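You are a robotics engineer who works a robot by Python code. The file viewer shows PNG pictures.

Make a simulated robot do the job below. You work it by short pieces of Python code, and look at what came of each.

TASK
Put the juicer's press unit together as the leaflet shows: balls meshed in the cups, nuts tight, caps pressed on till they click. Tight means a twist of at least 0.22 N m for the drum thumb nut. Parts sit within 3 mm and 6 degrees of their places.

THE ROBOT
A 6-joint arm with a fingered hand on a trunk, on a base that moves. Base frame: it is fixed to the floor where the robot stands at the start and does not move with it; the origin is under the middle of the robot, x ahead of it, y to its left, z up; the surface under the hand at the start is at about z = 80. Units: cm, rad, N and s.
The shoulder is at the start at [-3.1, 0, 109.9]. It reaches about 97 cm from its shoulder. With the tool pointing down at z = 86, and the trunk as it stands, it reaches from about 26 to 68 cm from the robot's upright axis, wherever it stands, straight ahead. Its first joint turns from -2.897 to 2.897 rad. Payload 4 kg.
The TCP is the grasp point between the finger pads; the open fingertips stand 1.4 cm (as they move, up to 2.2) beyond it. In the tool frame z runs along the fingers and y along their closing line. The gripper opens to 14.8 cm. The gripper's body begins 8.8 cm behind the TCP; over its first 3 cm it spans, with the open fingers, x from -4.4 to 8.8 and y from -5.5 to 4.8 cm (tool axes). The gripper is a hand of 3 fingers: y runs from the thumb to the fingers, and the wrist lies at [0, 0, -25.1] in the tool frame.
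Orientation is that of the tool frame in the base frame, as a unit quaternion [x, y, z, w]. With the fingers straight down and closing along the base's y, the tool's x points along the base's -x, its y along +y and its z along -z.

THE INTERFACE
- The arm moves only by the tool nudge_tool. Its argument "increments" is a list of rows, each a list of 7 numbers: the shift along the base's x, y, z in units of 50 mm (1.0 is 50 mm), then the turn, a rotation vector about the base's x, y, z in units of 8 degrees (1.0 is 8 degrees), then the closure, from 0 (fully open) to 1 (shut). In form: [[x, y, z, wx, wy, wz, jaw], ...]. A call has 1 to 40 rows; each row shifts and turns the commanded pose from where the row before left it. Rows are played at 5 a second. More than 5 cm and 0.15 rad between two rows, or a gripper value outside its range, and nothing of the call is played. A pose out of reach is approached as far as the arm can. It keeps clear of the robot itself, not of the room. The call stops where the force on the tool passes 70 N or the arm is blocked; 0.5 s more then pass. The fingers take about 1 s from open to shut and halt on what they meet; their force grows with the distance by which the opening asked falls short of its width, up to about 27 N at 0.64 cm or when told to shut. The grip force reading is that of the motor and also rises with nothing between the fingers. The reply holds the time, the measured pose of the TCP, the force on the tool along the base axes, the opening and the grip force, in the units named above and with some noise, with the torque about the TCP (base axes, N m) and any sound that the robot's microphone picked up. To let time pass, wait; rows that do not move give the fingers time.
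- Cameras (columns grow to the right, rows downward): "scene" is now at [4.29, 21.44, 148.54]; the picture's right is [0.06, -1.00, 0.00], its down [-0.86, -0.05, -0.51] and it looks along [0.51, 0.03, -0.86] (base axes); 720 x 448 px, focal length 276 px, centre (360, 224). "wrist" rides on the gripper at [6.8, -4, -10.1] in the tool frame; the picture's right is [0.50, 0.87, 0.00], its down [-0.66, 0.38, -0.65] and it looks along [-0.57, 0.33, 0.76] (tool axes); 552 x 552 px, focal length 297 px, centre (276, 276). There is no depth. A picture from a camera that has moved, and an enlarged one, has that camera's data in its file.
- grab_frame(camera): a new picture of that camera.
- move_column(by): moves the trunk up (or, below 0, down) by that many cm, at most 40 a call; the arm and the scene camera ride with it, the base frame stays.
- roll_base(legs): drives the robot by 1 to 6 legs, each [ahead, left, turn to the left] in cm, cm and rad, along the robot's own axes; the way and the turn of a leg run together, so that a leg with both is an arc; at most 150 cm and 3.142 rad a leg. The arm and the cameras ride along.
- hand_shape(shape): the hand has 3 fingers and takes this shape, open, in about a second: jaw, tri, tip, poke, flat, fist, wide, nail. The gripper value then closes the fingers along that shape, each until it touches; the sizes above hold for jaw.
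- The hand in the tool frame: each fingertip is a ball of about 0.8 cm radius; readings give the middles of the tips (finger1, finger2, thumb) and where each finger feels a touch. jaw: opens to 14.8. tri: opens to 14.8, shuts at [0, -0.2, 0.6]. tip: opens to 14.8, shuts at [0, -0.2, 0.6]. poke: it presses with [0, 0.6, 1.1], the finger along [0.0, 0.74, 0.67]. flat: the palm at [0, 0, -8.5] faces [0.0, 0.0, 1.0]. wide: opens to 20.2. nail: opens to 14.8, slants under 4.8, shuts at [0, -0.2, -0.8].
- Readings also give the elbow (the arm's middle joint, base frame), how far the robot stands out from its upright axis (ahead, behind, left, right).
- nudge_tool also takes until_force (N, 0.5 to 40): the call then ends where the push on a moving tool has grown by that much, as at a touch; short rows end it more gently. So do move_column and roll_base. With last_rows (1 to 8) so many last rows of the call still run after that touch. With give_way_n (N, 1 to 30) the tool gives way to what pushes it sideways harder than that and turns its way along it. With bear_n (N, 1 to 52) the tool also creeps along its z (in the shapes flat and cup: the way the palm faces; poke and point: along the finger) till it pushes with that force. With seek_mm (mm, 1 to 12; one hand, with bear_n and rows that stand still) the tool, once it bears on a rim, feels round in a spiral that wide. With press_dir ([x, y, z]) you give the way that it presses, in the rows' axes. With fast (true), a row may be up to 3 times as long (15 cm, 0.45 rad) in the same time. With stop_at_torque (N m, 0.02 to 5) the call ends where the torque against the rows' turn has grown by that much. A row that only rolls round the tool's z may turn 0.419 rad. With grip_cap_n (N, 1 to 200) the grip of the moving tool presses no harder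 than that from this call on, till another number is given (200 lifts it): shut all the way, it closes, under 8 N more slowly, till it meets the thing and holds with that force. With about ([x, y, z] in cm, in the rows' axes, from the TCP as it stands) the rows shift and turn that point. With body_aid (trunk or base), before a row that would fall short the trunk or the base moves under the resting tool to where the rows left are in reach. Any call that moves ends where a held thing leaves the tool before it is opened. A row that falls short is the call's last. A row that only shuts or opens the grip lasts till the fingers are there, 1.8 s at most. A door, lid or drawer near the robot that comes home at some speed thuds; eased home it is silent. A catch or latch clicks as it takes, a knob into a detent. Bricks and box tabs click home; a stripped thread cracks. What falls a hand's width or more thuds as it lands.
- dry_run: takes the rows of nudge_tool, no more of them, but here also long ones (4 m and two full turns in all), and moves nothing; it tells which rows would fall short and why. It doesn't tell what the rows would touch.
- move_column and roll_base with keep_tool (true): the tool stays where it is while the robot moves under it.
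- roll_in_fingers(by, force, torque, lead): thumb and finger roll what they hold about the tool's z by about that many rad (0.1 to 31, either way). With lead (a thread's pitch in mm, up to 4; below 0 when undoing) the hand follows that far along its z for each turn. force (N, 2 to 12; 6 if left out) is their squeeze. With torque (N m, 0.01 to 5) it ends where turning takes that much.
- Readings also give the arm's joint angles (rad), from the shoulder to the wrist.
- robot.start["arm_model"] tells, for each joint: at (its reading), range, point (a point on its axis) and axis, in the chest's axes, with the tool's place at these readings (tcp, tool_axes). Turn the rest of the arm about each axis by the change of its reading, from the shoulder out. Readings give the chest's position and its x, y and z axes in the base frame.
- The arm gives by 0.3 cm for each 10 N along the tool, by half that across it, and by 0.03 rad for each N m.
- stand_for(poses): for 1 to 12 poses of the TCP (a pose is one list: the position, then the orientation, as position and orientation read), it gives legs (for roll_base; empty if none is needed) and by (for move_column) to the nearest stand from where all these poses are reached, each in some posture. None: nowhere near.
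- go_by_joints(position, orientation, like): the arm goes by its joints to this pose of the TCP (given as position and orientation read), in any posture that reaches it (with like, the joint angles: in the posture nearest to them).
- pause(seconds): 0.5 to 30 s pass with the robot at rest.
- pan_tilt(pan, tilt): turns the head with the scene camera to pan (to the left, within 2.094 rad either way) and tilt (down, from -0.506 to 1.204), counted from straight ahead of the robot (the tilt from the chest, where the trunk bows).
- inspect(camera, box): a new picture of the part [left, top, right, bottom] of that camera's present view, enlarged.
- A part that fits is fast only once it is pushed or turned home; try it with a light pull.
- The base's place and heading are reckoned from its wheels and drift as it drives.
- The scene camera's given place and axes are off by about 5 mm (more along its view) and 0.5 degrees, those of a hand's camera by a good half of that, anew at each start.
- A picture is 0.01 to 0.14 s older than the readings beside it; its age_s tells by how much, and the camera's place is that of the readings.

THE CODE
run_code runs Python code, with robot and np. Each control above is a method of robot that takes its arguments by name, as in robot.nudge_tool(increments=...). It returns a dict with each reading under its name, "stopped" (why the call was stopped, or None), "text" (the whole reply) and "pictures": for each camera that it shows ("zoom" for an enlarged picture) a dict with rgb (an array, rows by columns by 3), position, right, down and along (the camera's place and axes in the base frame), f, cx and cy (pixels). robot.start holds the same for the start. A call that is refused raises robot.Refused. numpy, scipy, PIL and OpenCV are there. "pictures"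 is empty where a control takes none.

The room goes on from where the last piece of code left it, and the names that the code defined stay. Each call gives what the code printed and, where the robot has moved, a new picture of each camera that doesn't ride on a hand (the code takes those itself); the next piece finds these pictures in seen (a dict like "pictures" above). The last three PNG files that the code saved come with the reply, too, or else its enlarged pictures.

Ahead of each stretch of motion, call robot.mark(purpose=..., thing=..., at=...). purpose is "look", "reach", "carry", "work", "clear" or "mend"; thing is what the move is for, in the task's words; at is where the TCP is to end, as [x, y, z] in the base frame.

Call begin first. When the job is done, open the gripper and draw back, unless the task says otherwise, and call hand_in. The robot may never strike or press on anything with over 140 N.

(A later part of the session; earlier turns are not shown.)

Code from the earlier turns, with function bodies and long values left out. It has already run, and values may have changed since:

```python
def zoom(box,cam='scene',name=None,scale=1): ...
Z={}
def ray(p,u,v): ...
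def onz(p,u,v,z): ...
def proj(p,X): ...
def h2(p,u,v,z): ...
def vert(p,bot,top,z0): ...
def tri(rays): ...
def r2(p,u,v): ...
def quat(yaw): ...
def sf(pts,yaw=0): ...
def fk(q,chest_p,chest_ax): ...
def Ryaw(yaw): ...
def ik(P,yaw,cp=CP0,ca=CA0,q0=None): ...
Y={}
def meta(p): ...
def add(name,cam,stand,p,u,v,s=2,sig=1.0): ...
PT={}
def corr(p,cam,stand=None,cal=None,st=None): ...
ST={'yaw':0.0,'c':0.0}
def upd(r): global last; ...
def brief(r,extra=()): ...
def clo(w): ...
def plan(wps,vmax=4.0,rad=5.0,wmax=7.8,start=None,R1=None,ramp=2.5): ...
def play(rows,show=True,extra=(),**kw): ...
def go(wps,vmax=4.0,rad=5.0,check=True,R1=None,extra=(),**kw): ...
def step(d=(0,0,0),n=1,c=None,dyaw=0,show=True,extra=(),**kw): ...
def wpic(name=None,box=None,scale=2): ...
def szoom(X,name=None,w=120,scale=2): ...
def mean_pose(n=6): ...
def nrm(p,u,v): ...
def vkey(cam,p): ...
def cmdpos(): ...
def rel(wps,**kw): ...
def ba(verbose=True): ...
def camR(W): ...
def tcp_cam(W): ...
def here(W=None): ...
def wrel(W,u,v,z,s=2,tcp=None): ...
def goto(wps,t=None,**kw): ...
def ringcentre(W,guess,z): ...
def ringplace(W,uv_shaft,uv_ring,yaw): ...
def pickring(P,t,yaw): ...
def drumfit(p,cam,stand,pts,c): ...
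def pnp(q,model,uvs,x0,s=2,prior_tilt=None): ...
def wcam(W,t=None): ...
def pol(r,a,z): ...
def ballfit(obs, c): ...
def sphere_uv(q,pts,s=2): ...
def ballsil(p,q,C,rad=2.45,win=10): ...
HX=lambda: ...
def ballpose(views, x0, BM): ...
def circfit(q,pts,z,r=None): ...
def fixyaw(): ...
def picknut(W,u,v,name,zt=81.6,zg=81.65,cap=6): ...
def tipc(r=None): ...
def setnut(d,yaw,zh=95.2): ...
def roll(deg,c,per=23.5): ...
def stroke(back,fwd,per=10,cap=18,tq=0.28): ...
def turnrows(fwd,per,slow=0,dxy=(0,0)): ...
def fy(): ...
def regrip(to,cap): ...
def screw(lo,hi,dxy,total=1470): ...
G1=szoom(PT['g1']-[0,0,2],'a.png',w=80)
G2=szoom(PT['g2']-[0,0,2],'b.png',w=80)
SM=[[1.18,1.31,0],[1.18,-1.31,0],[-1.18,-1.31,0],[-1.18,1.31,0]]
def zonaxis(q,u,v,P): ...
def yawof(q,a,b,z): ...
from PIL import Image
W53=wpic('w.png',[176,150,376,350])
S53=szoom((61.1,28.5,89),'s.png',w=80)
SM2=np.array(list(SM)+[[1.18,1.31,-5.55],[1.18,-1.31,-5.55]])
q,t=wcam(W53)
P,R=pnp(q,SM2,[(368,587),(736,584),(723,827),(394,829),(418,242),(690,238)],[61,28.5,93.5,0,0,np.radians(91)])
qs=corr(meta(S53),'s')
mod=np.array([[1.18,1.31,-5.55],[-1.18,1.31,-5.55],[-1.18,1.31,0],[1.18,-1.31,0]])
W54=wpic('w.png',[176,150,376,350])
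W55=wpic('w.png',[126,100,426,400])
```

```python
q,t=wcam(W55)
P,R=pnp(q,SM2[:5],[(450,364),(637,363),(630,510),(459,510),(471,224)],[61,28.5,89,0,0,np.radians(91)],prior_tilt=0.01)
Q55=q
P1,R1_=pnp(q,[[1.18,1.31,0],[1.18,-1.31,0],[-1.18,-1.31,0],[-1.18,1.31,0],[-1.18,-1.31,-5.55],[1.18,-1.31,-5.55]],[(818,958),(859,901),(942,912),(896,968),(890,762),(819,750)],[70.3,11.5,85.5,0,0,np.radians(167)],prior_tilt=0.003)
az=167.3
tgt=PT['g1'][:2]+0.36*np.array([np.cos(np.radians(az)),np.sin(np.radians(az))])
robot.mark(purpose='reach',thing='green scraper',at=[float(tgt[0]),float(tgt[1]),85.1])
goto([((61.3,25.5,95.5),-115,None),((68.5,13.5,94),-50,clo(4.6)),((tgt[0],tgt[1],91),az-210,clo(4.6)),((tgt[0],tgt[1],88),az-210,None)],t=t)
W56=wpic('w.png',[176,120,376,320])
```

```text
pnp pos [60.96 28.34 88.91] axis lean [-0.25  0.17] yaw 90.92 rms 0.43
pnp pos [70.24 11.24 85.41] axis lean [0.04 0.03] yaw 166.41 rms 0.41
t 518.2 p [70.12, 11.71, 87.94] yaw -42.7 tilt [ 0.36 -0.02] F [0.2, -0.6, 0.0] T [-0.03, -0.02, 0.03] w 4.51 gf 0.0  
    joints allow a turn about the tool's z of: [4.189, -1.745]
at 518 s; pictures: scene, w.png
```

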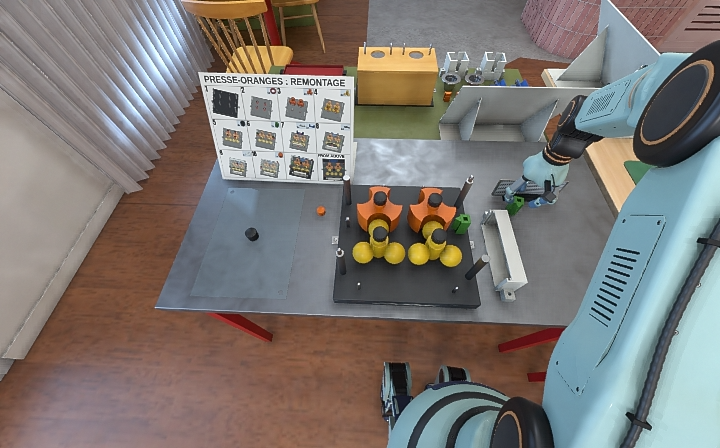

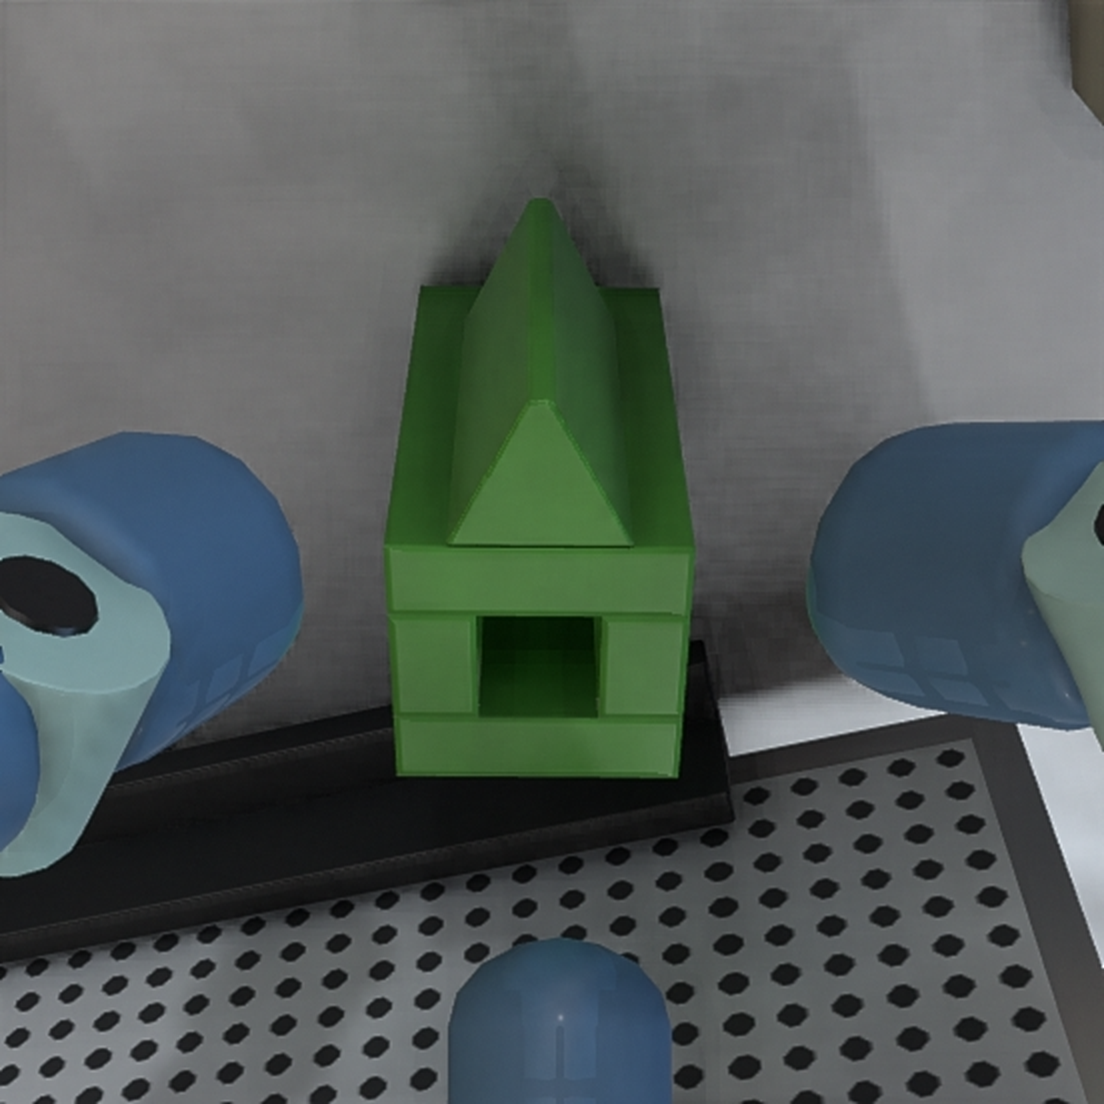

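```python
q,t=wcam(W56);Q56=q
P,R=pnp(q,SM2,[(385,545),(695,546),(678,777),(397,775),(420,286),(659,289)],[70.3,11.5,85.5,0,0,np.radians(167)],prior_tilt=0.005)
az=np.degrees(R.as_euler('xyz')[2]);print(az,t)
tgt=P[:2]+0.40*np.array([np.cos(np.radians(az)),np.sin(np.radians(az))])
goto([((tgt[0],tgt[1],86.8),az-210,None),((tgt[0],tgt[1],85.1),az-210,None)],t=t,vmax=2.5)
r=step(n=3,c=1.0,grip_cap_n=6)
W57=wpic('w.png',[176,150,376,350])
wpic('w2.png')
```

```text
pnp pos [70.42 11.42 85.58] axis lean [-0.11 -0.14] yaw 166.32 rms 0.95
166.31981501424028 [70.01 11.65 87.93]
t 519.1 p [69.92, 11.41, 85.11] yaw -43.7 tilt [ 0.06 -0.15] F [-0.8, -0.7, 0.8] T [0.01, -0.01, 0.02] w 4.51 gf 0.0  
    joints allow a turn about the tool's z of: [4.189, -1.745]
t 520.8 p [69.92, 11.4, 85.1] yaw -43.7 tilt [ 0.06 -0.15] F [-0.5, 0.1, 1.0] T [-0.01, -0.04, 0.02] w 2.78 gf 4.3  
    mean force: [0.05, 0.2, 0.03]
    touch: [[1.4, 0.68, 0.61], [-1.37, 0.69, 0.58], [0.14, -1.64, 0.57]]
    joints allow a turn about the tool's z of: [4.189, -1.745]
at 521 s; pictures: scene, w.png, w2.png
```

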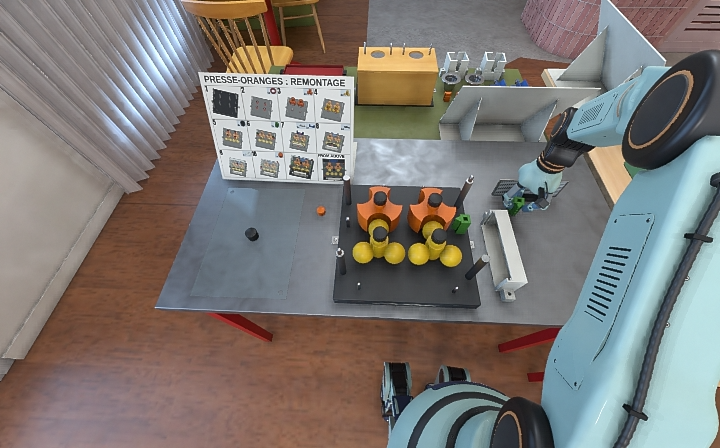

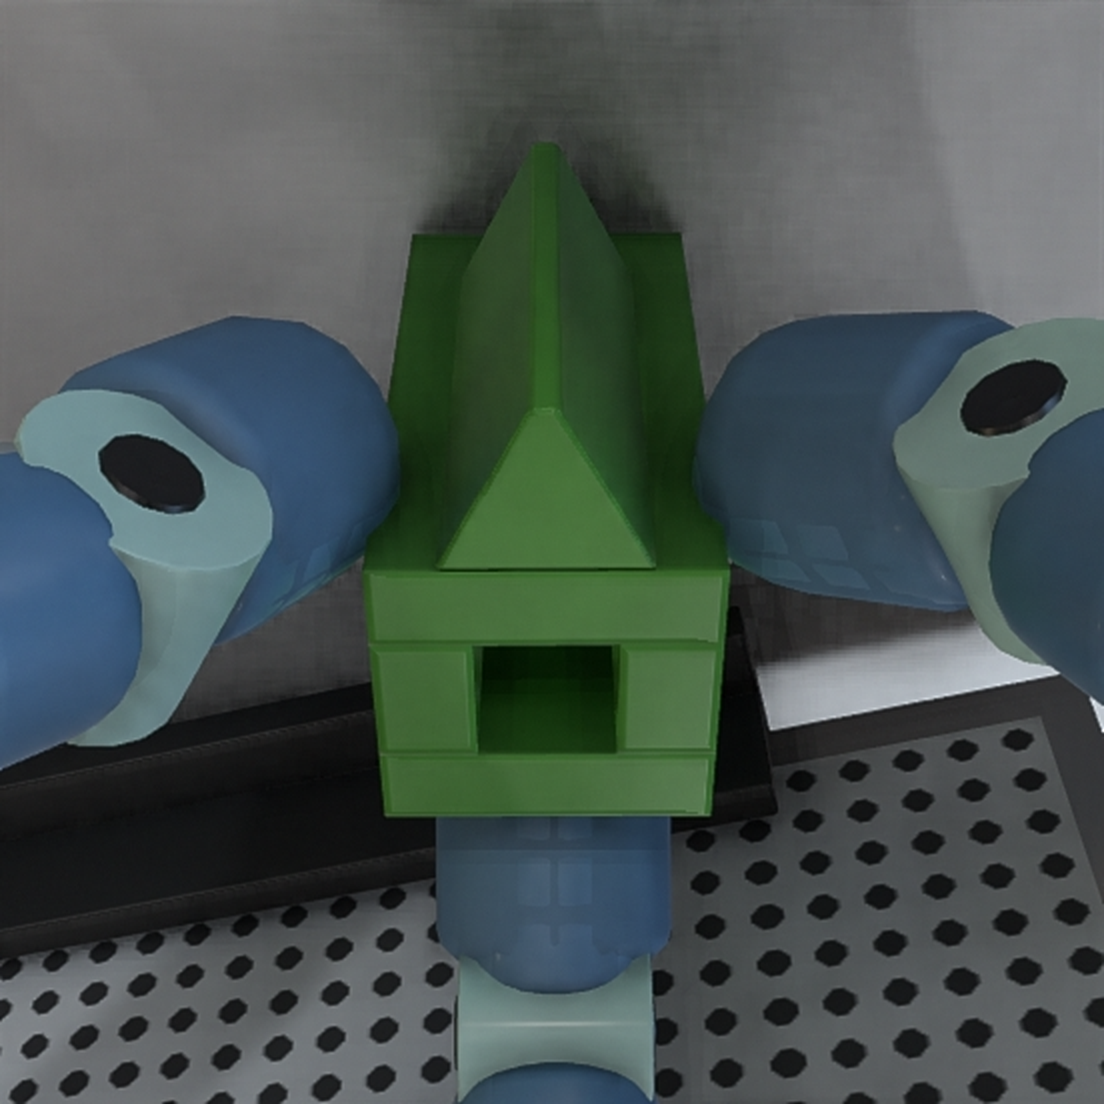

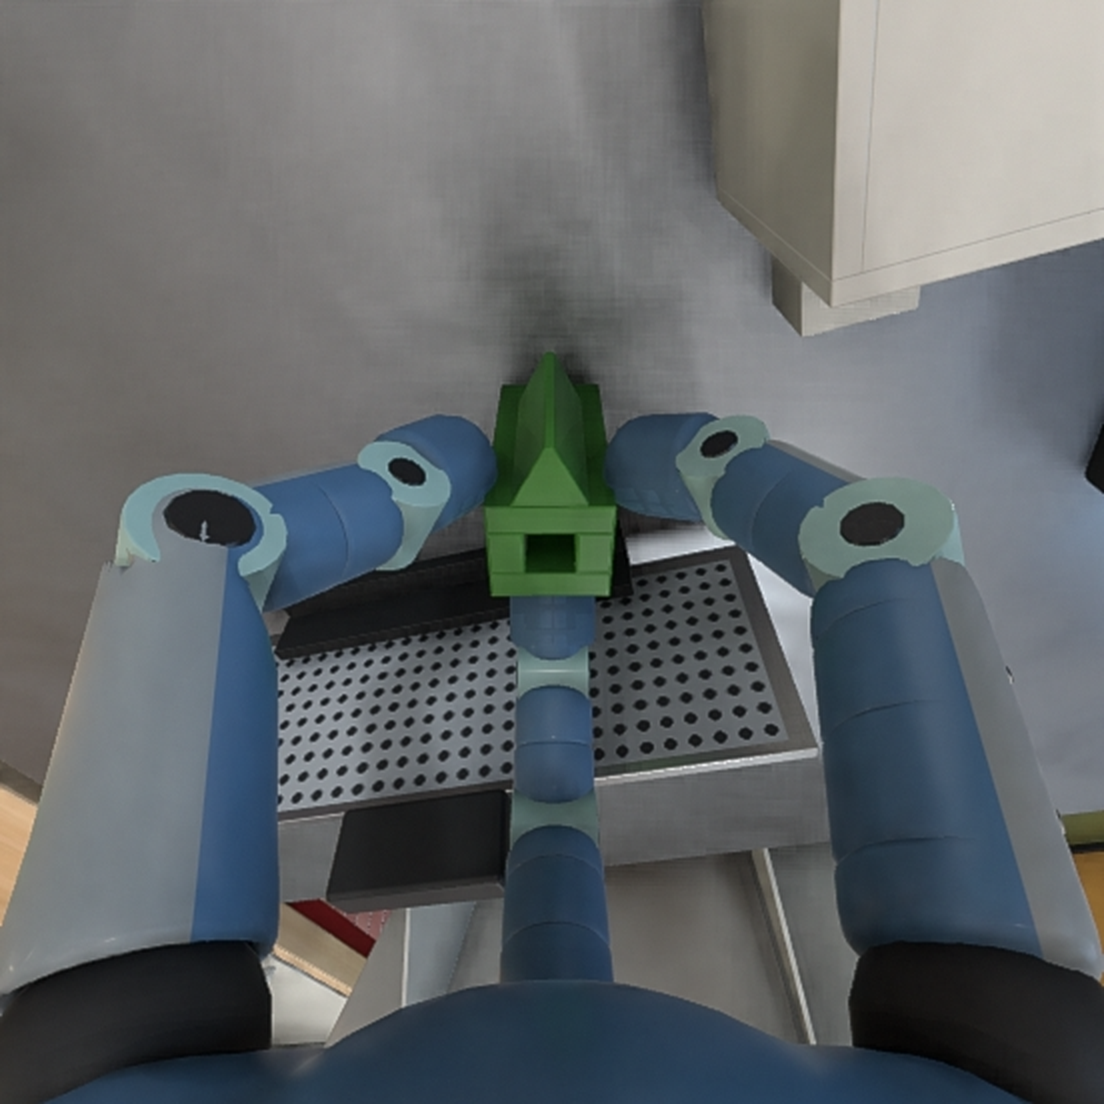

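```python
W57f=wpic();Q57f,_=wcam(W57f)
tgt=PT['sqL'][:2]+0.27*np.array([np.cos(np.radians(271.1)),np.sin(np.radians(271.1))])
robot.mark(purpose='carry',thing='green scraper',at=[float(tgt[0]),float(tgt[1]),90.7])
t=here()
goto([((t[0],t[1],93),ST['yaw'],None),((60.5,25,100.8),None,None),((60,54,100.8),55,None),((tgt[0],tgt[1],98.5),61.1,None),((tgt[0],tgt[1],93.3),61.1,None)],t=t)
W58=wpic('w.png',[176,150,376,350])
S58=szoom((60.5,58.5,89),'s.png',w=80)
print(here(W58))
```

```text
t 525.1 p [60.41, 58.26, 93.32] yaw 61.2 tilt [-0.28 -0.43] F [0.3, 0.1, -1.0] T [-0.01, 0.04, -0.03] w 2.84 gf 4.4  
    touch: [[1.51, 0.64, 0.63], [-1.34, 0.68, 0.64], [0.12, -1.66, 0.5]]
    joints allow a turn about the tool's z of: [4.887, -0.873]
[60.5  58.24 93.35]
at 525 s; pictures: scene, w.png, s.png
```

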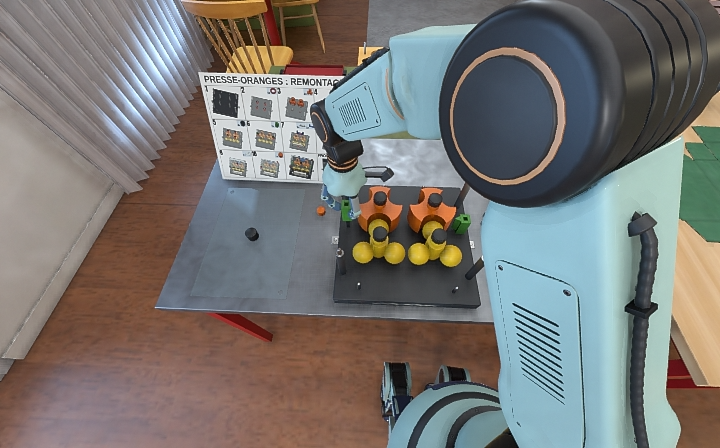

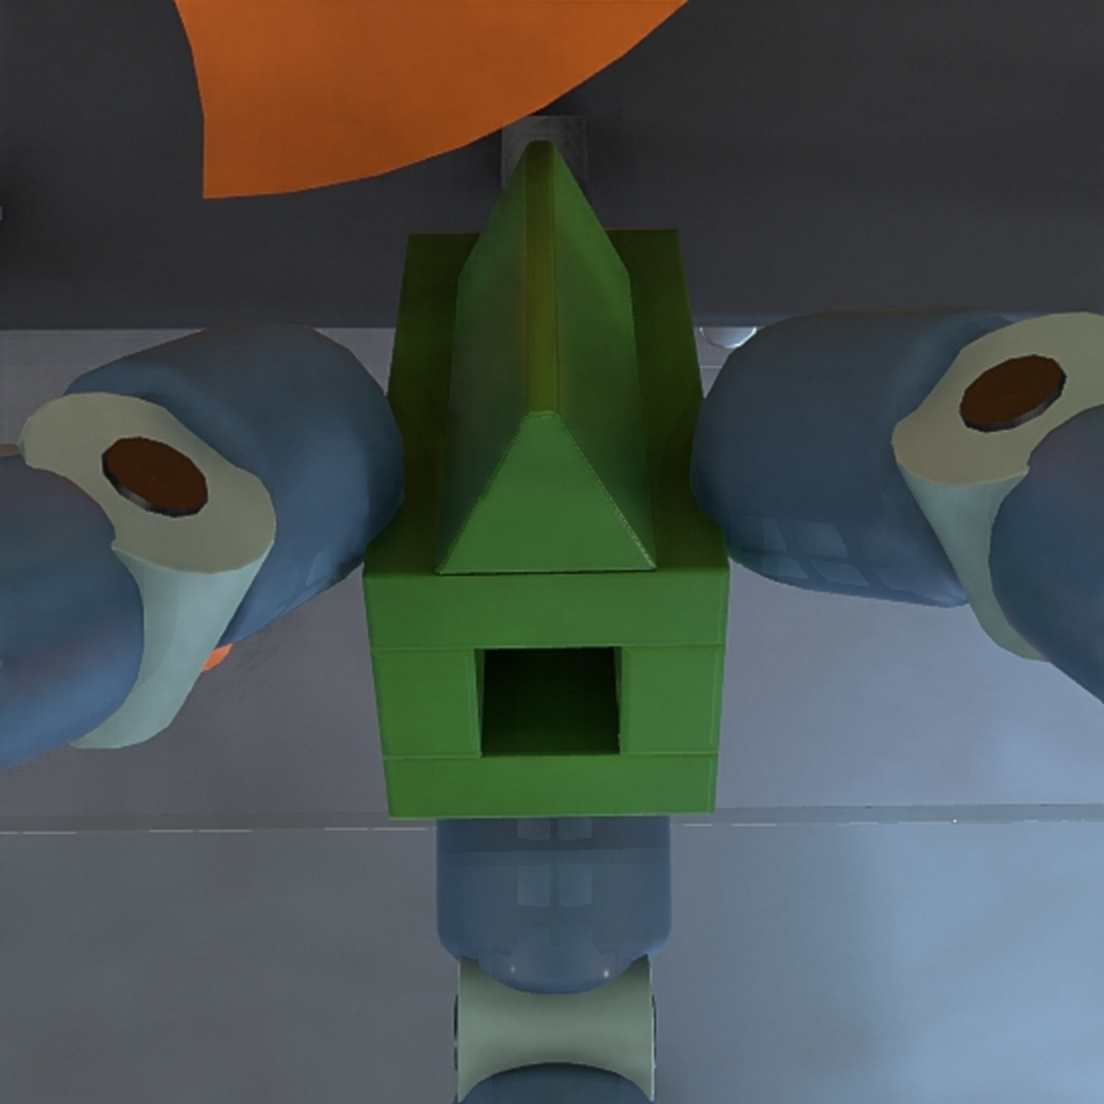

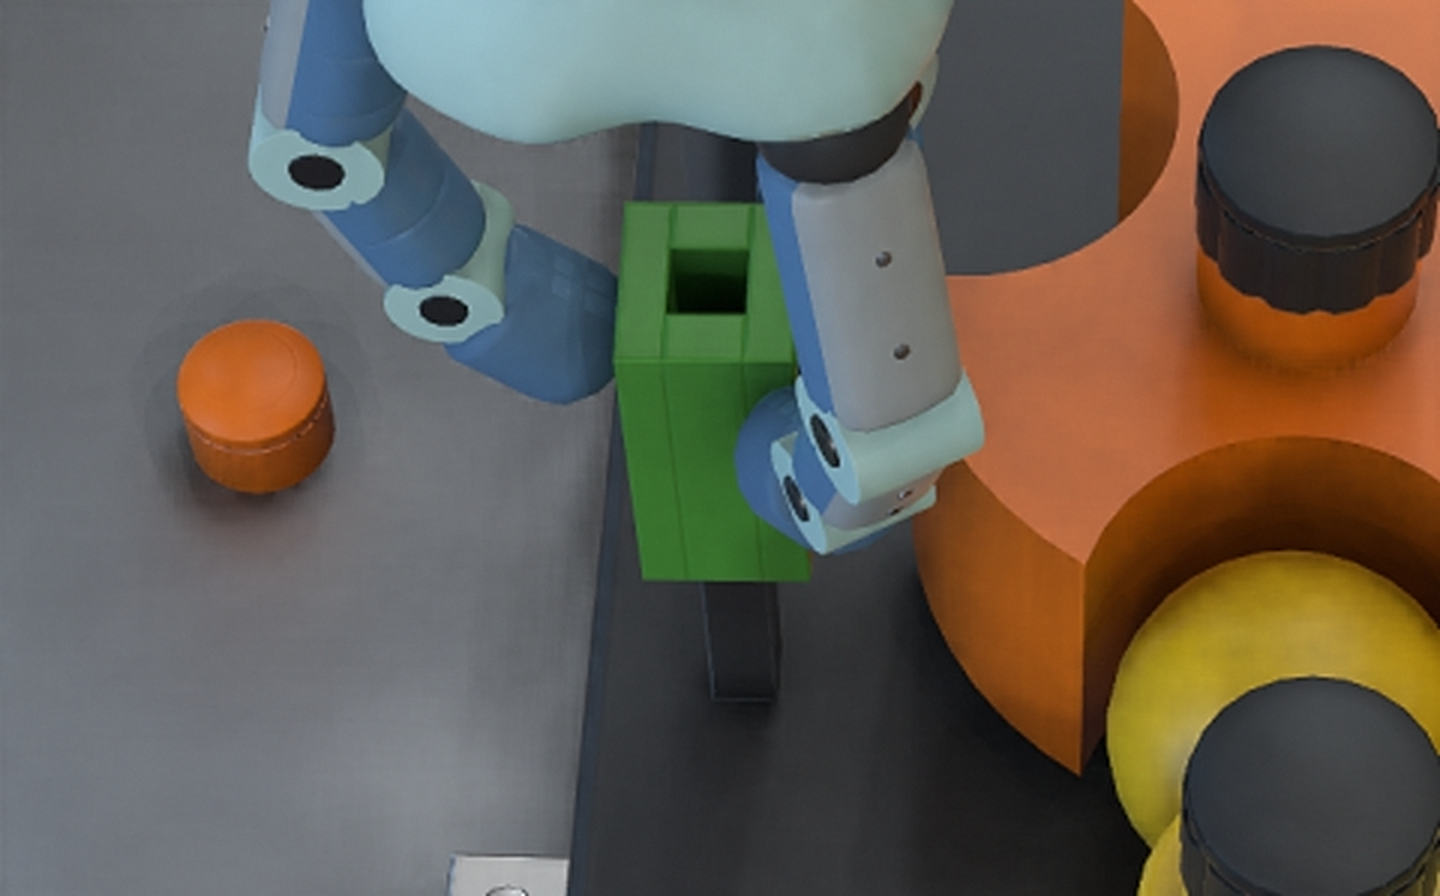

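```python
q,t=wcam(W58)
P,R=pnp(q,SM2,[(364,574),(729,568),(714,813),(388,817),(409,234),(678,229)],[60.5,58.5,93.5,0,0,np.radians(271)])
print('bottom centre',P+R.apply([0,0,-5.55]),'pin',PT['sqL'])
qs=corr(meta(S58),'s')
mod=np.array([[-1.18,-1.31,-5.55],[1.18,-1.31,-5.55],[-1.18,-1.31,0],[-1.18,1.31,0]])
print(proj(qs,R.apply(mod)+P)*2, 'seen (643,579),(810,581),(614,358),(623,202)')
print('pin base', proj(qs,PT['sqL']*[1,1,0]+np.array([[-.465,.465,83.4],[-.465,-.465,83.4],[-.465,.465,86],[-.465,-.465,86]]))*2,'seen (710,699),(777,701)')
print('pin in wrist', proj(q,PT['sqL']*[1,1,0]+np.array([[.465,-.465,83.4],[-.465,-.465,83.4],[.465,-.465,87.0],[-.465,-.465,87.0]]))*2, 'seen (503,..) (585,115)')
```

```text
pnp pos [60.56 58.69 93.67] axis lean [0.23 0.29] yaw 271.95 rms 1.03
bottom centre [60.54 58.66 88.12] pin [60.49 58.5  87.28]
[[631.86 576.94]
 [796.86 579.89]
 [602.   357.69]
 [615.01 198.22]] seen (643,579),(810,581),(614,358),(623,202)
pin base [[712.35 695.28]
 [773.4  698.37]
 [702.99 606.63]
 [765.9  609.77]] seen (710,699),(777,701)
pin in wrist [[508.28 108.14]
 [585.39 109.37]
 [505.28 236.37]
 [594.86 237.65]] seen (503,..) (585,115)
at 525 s; pictures: scene
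```

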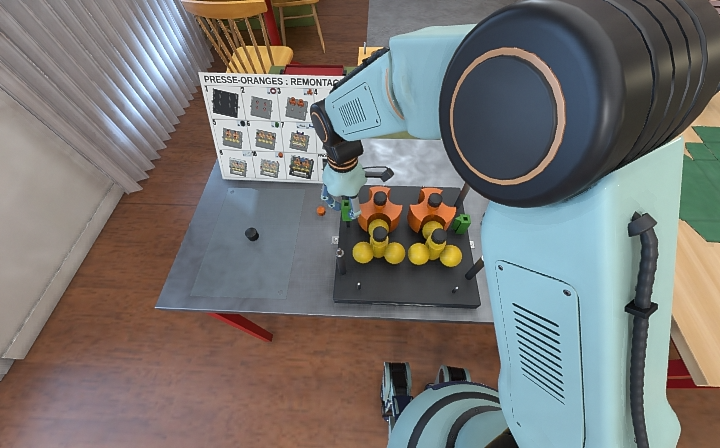

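```python
step((-0.02,-0.03,-0.35),n=1,dyaw=-0.6,show=False)
r=step((0,0,-2.2),n=7,until_force=2.5)
W59=wpic('w.png',[176,150,376,350])
S59=szoom((60.5,58.5,89),'s.png',w=80)
print(here(W59))
```

```text
t 527.5 p [60.42, 58.21, 90.97] yaw 60.4 tilt [-0.24 -0.27] F [0.1, 0.2, -0.5] T [0.0, -0.03, 0.03] w 2.79 gf 5.8  
    touch: [[1.55, 0.59, 0.52], [-1.19, 0.71, 0.57], [0.08, -1.68, 0.53]]
    joints allow a turn about the tool's z of: [4.887, -1.047]
[60.5  58.24 90.87]
at 528 s; pictures: scene, w.png, s.png
```

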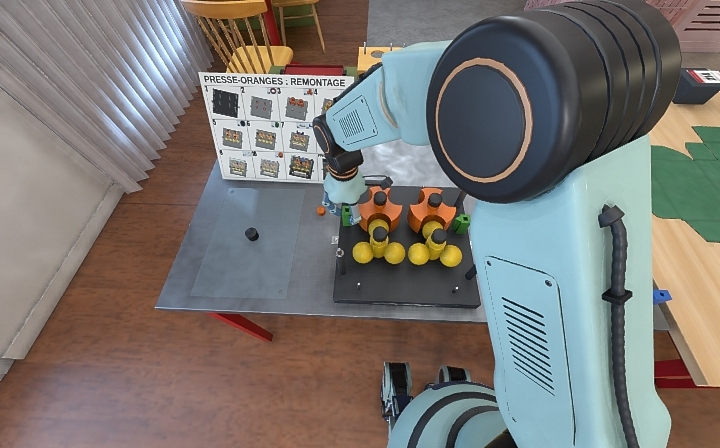

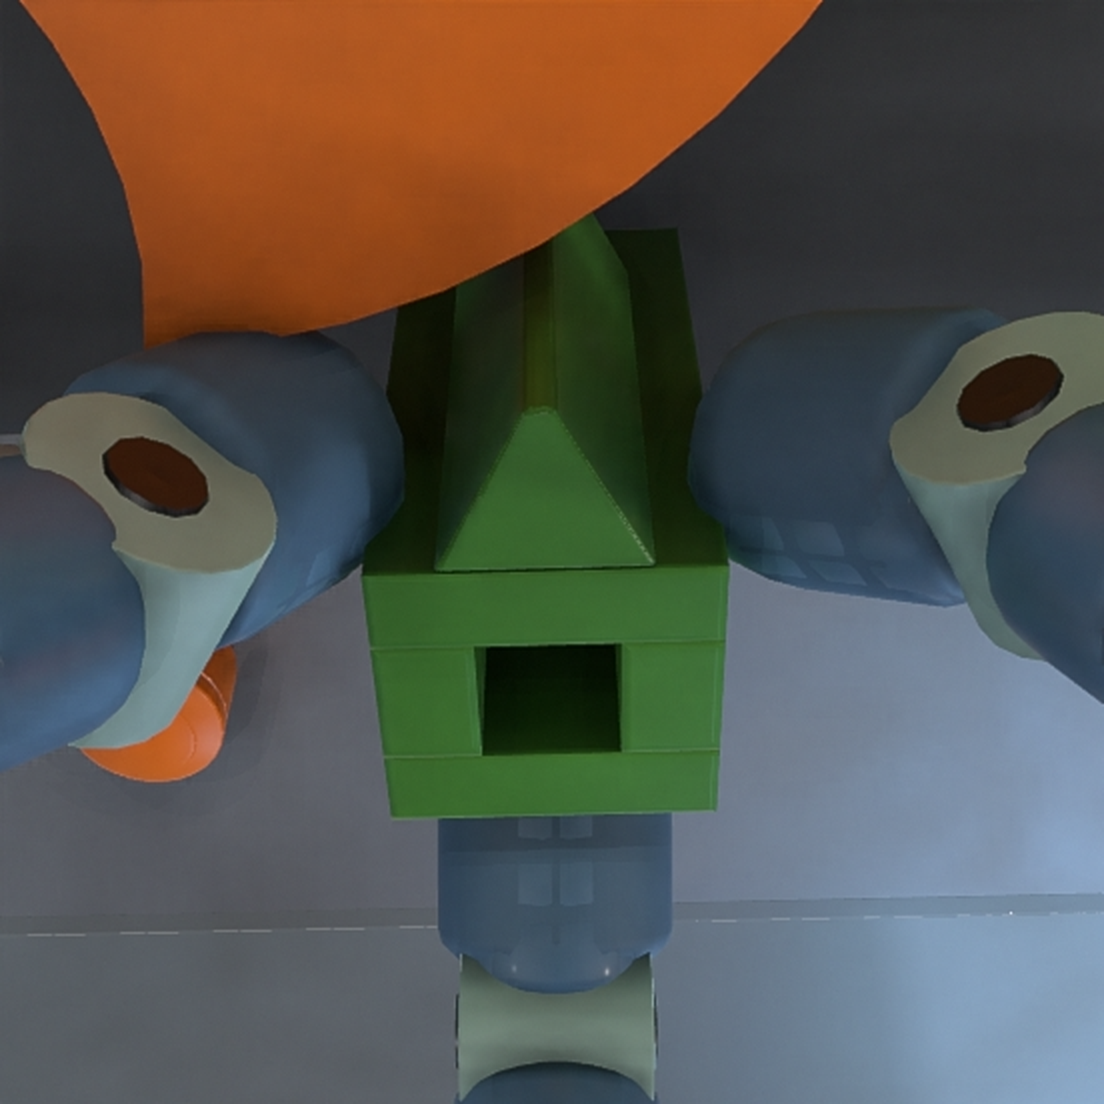

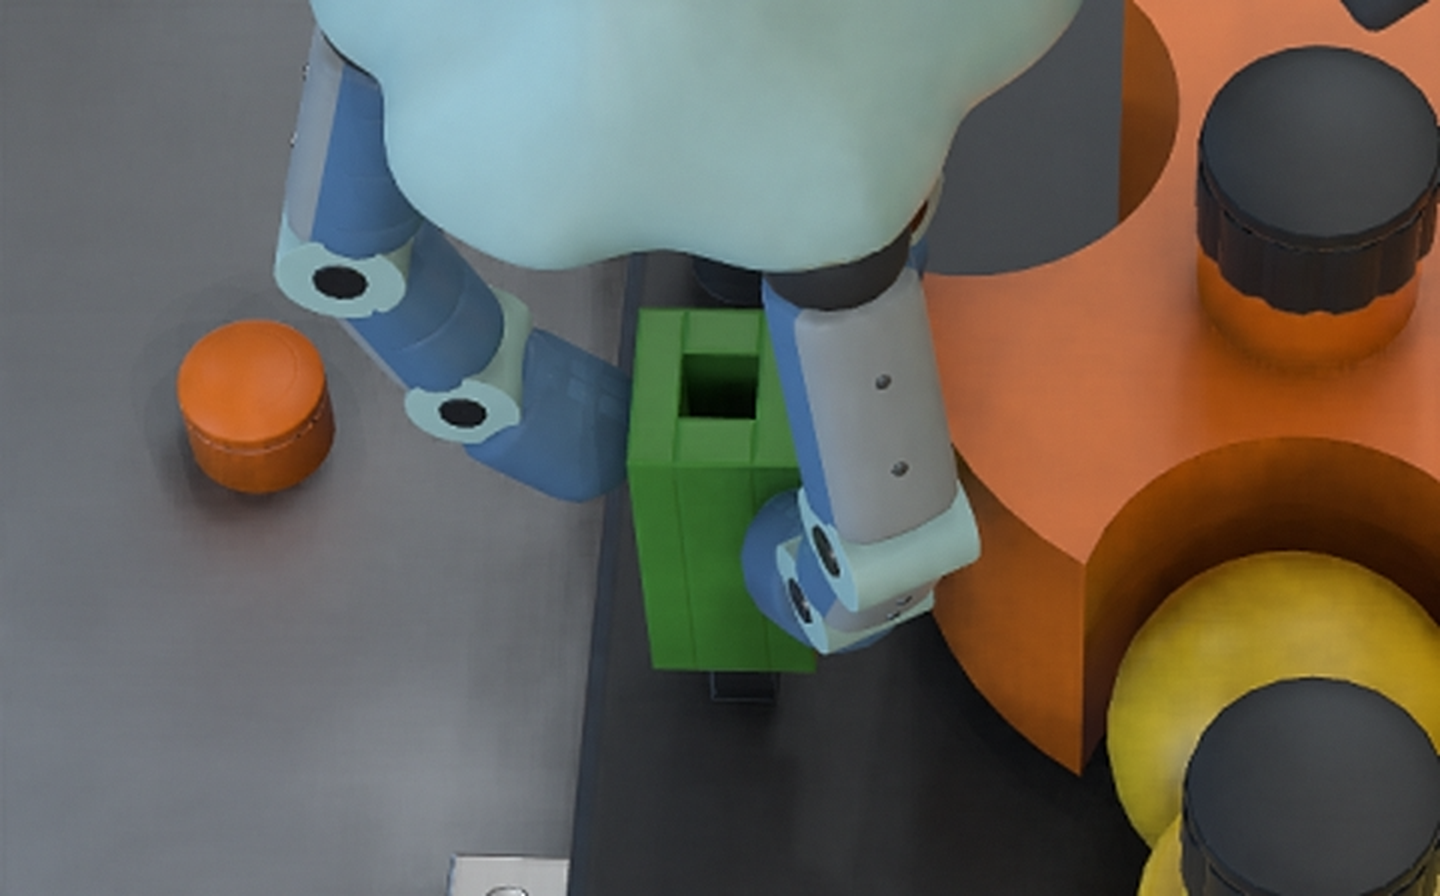

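```python
robot.mark(purpose='clear',thing='green scraper',at=[60.5,58.2,94])
r=step(n=2,c=clo(3.4),show=False)
r=step((0,0,3.0),n=3)
W60=wpic('w.png',[126,100,426,400]);Q60,_=wcam(W60)
S60=szoom((60.5,58.5,87),'s.png',w=80)
print(list(Z.keys()),list(Y.keys()))
```

```text
t 529.7 p [60.35, 58.24, 93.88] yaw 60.4 tilt [-0.24 -0.27] F [0.5, 0.2, 0.8] T [-0.01, -0.03, 0.0] w 3.39 gf 0.1  
    joints allow a turn about the tool's z of: [4.887, -1.047]
['b1', 'b2', 'b3', 'b4', 'r1', 'r2', 'l1', 'k1', 'k2', 'me', 'mew', 't1', 'r3', 'l2', 'l3'] ['p1', 'p2', 'p3', 'p4', 'r1', 'k1', 'k2', 'k3', 'r2', 'r3', 't1', 'l1', 'l2', 'l3', 'p5', 'p6']
at 530 s; pictures: scene, w.png, s.png
```

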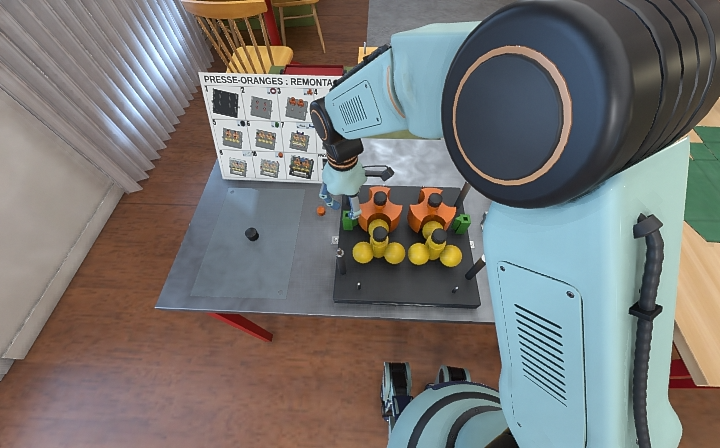

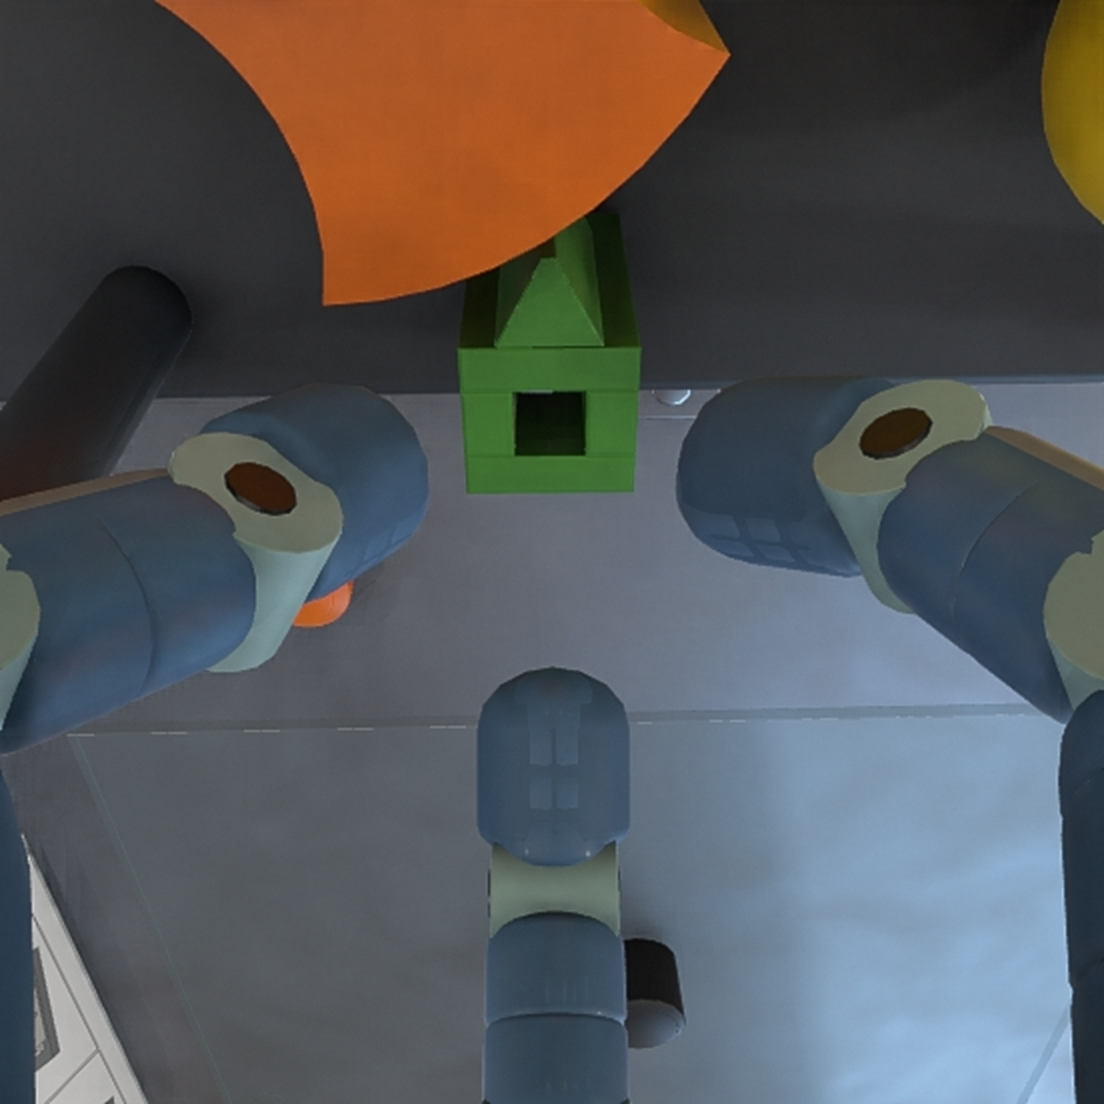

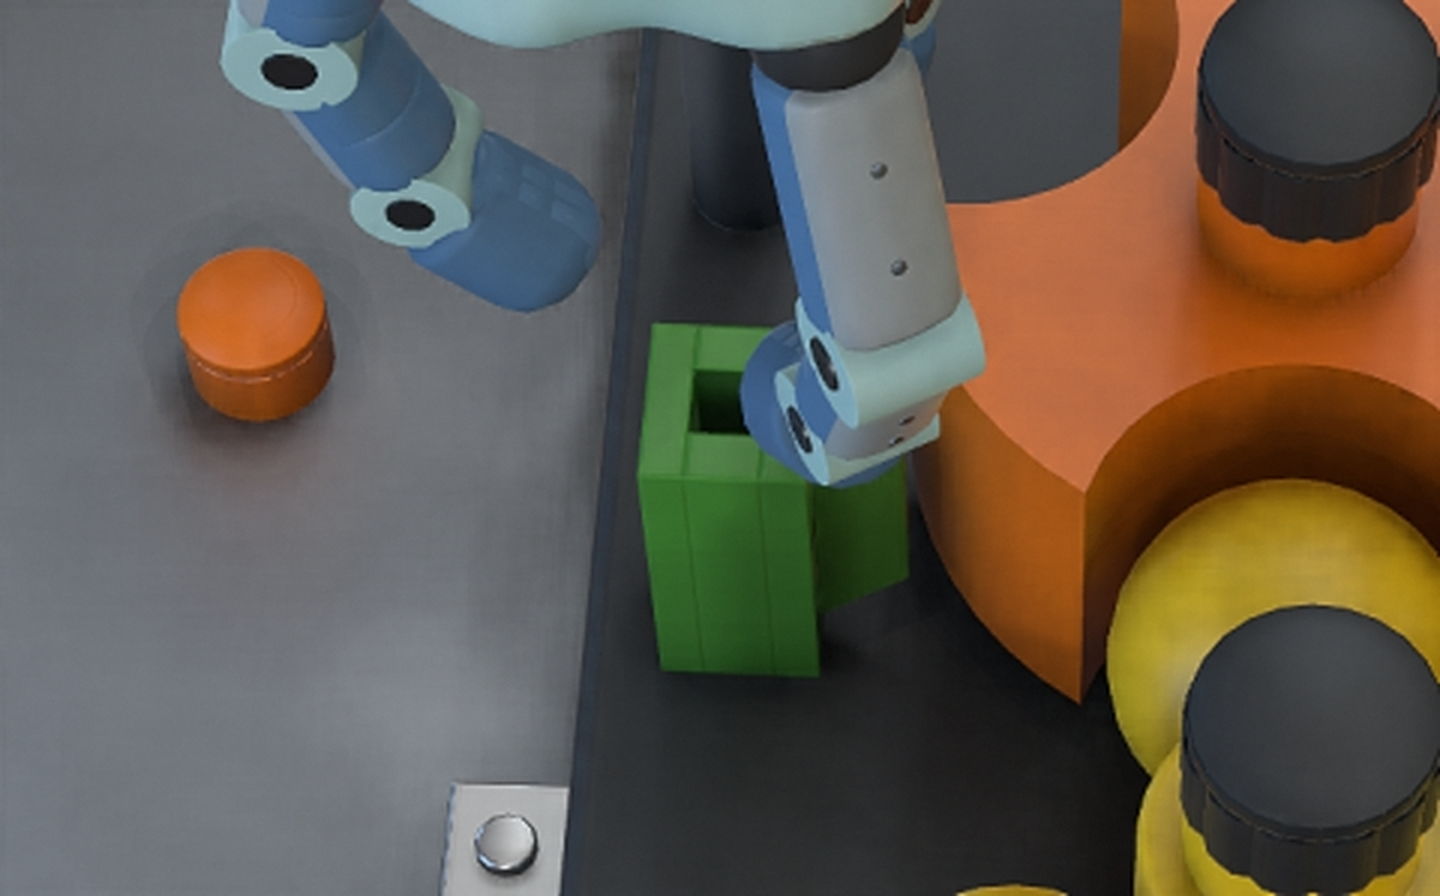

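```python
P,R=pnp(Q60,SM2[[0,1,2,3,5]],[(457,349),(641,347),(634,491),(467,492),(620,215)],[60.5,58.5,89,0,0,np.radians(271)],prior_tilt=0.01)
def sv(p,name,s=2): Image.fromarray(p['rgb']).resize((int(p['rgb'].shape[1]*s),int(p['rgb'].shape[0]*s)),Image.LANCZOS).save(name)
for nm,D,st in (('Z',Z,0),('Y',Y,1)):
    for k,p in D.items():
        try: print(nm,k,np.round(h2(corr(meta(p),'s',st),720,448,83),0), round(p['f']))
        except Exception as e: print(k,e)
for k in ('G1','G2'):
    p=globals()[k];print(k,np.round(h2(corr(meta(p),'s',3),720,448,83),0), round(p['f']))
sv(G1,'a.png');sv(G2,'b.png')
```

```text
pnp pos [60.47 58.66 88.98] axis lean [ 0.3 -0.2] yaw 270.71 rms 0.21
Z b1 [68. 55. 83.] 1647
Z b2 [72. 34. 83.] 1647
Z b3 [48. 54. 83.] 1647
Z b4 [50. 26. 83.] 1647
Z r1 [81.  4. 83.] 1647
Z r2 [52. -3. 83.] 1647
Z l1 [53. 85. 83.] 1103
Z k1 [89. 40. 83.] 1647
Z k2 [118. -10.  83.] 992
Z me [ 8.  2. 83.] 834
Z mew [23. -2. 83.] 1026
Z t1 [60. 18. 83.] 1647
Z r3 [ 68. -11.  83.] 1647
Z l2 [62. 75. 83.] 1647
Z l3 [46. 82. 83.] 1647
Y p1 [68. 51. 83.] 1647
Y p2 [69. 34. 83.] 1647
Y p3 [49. 57. 83.] 1647
Y p4 [51. 26. 83.] 1647
Y r1 [66. -4. 83.] 1647
Y k1 [86. 42. 83.] 1647
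Y k2 [86.  8. 83.] 1647
Y k3 [83.  2. 83.] 1647
Y r2 [48.  0. 83.] 1647
Y r3 [ 51. -12.  83.] 1647
Y t1 [64. 15. 83.] 1647
Y l1 [65. 74. 83.] 1647
Y l2 [47. 70. 83.] 1647
Y l3 [64. 91. 83.] 1647
Y p5 [43. 49. 83.] 1647
Y p6 [45. 27. 83.] 1647
G1 [71. 11. 83.] 2481
G2 [42.  9. 83.] 2481
at 530 s; pictures: a.png, b.png
```

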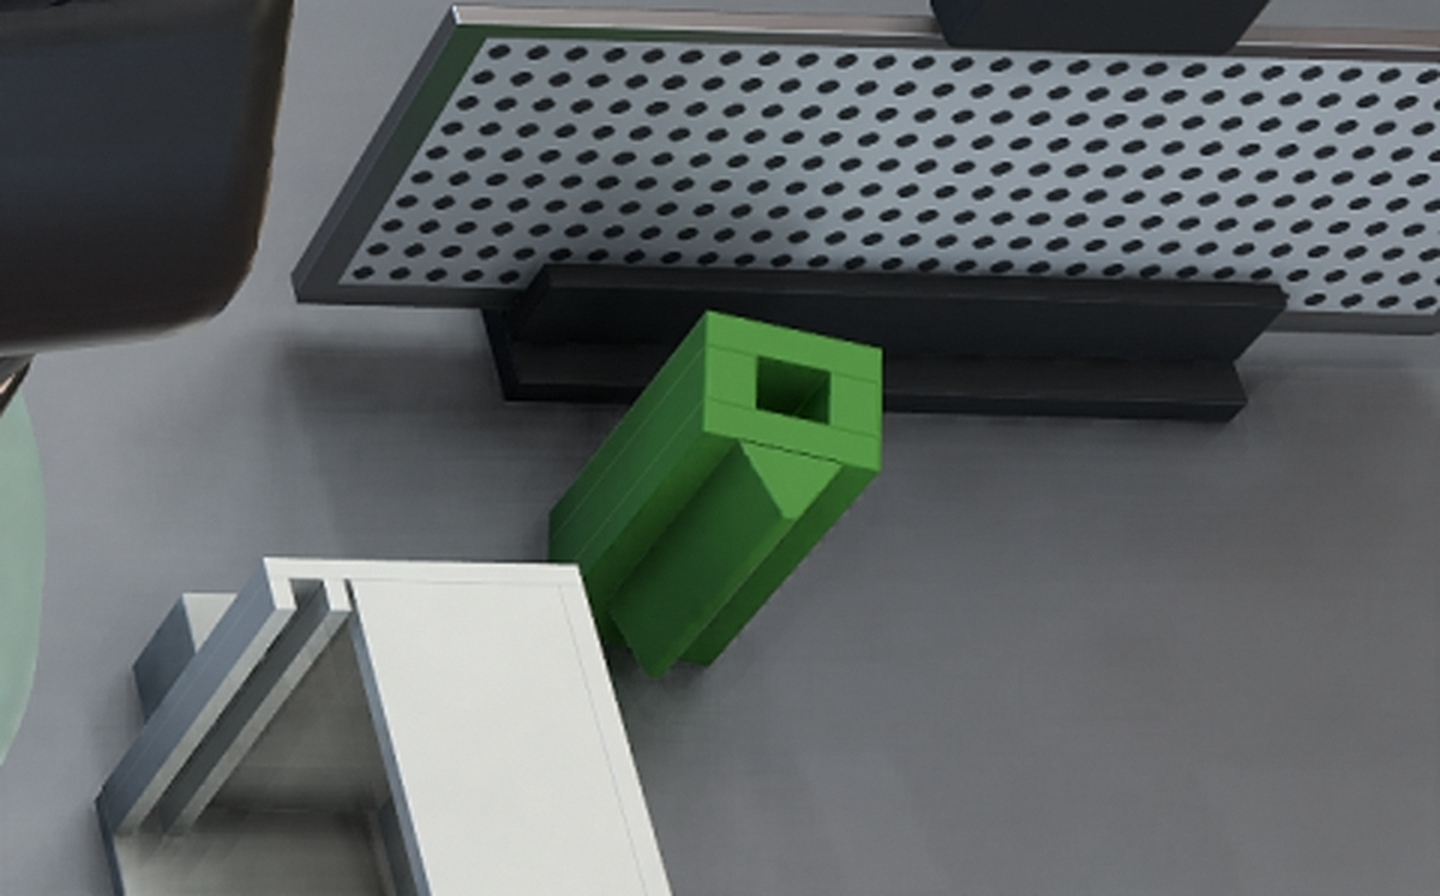

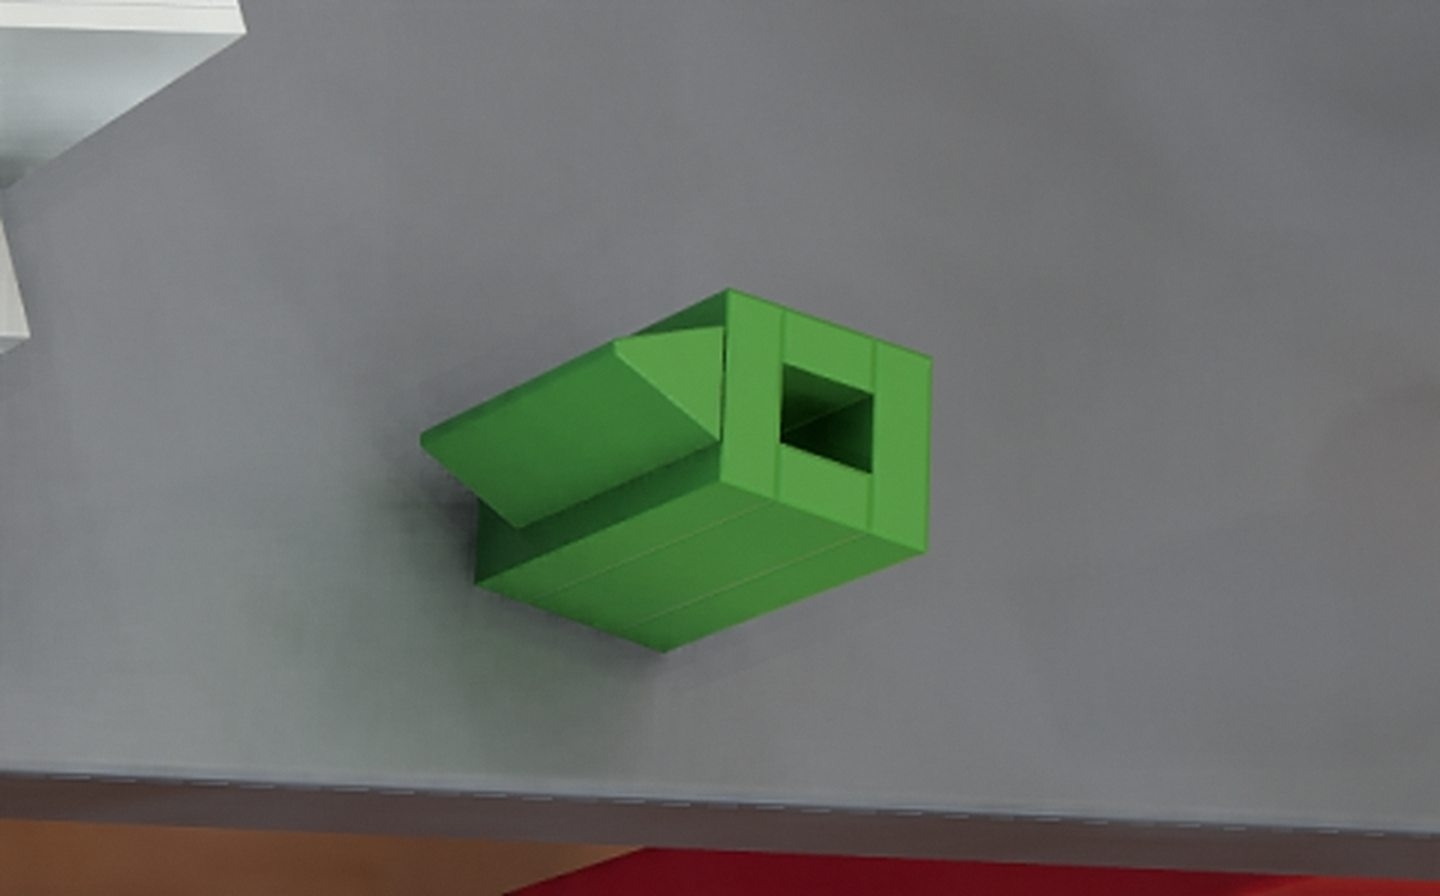

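```python
sv(Z['t1'],'a.png');sv(Y['t1'],'b.png');sv(Y['p6'],'c.png')
```

```text
at 530 s; pictures: a.png, b.png, c.png
```

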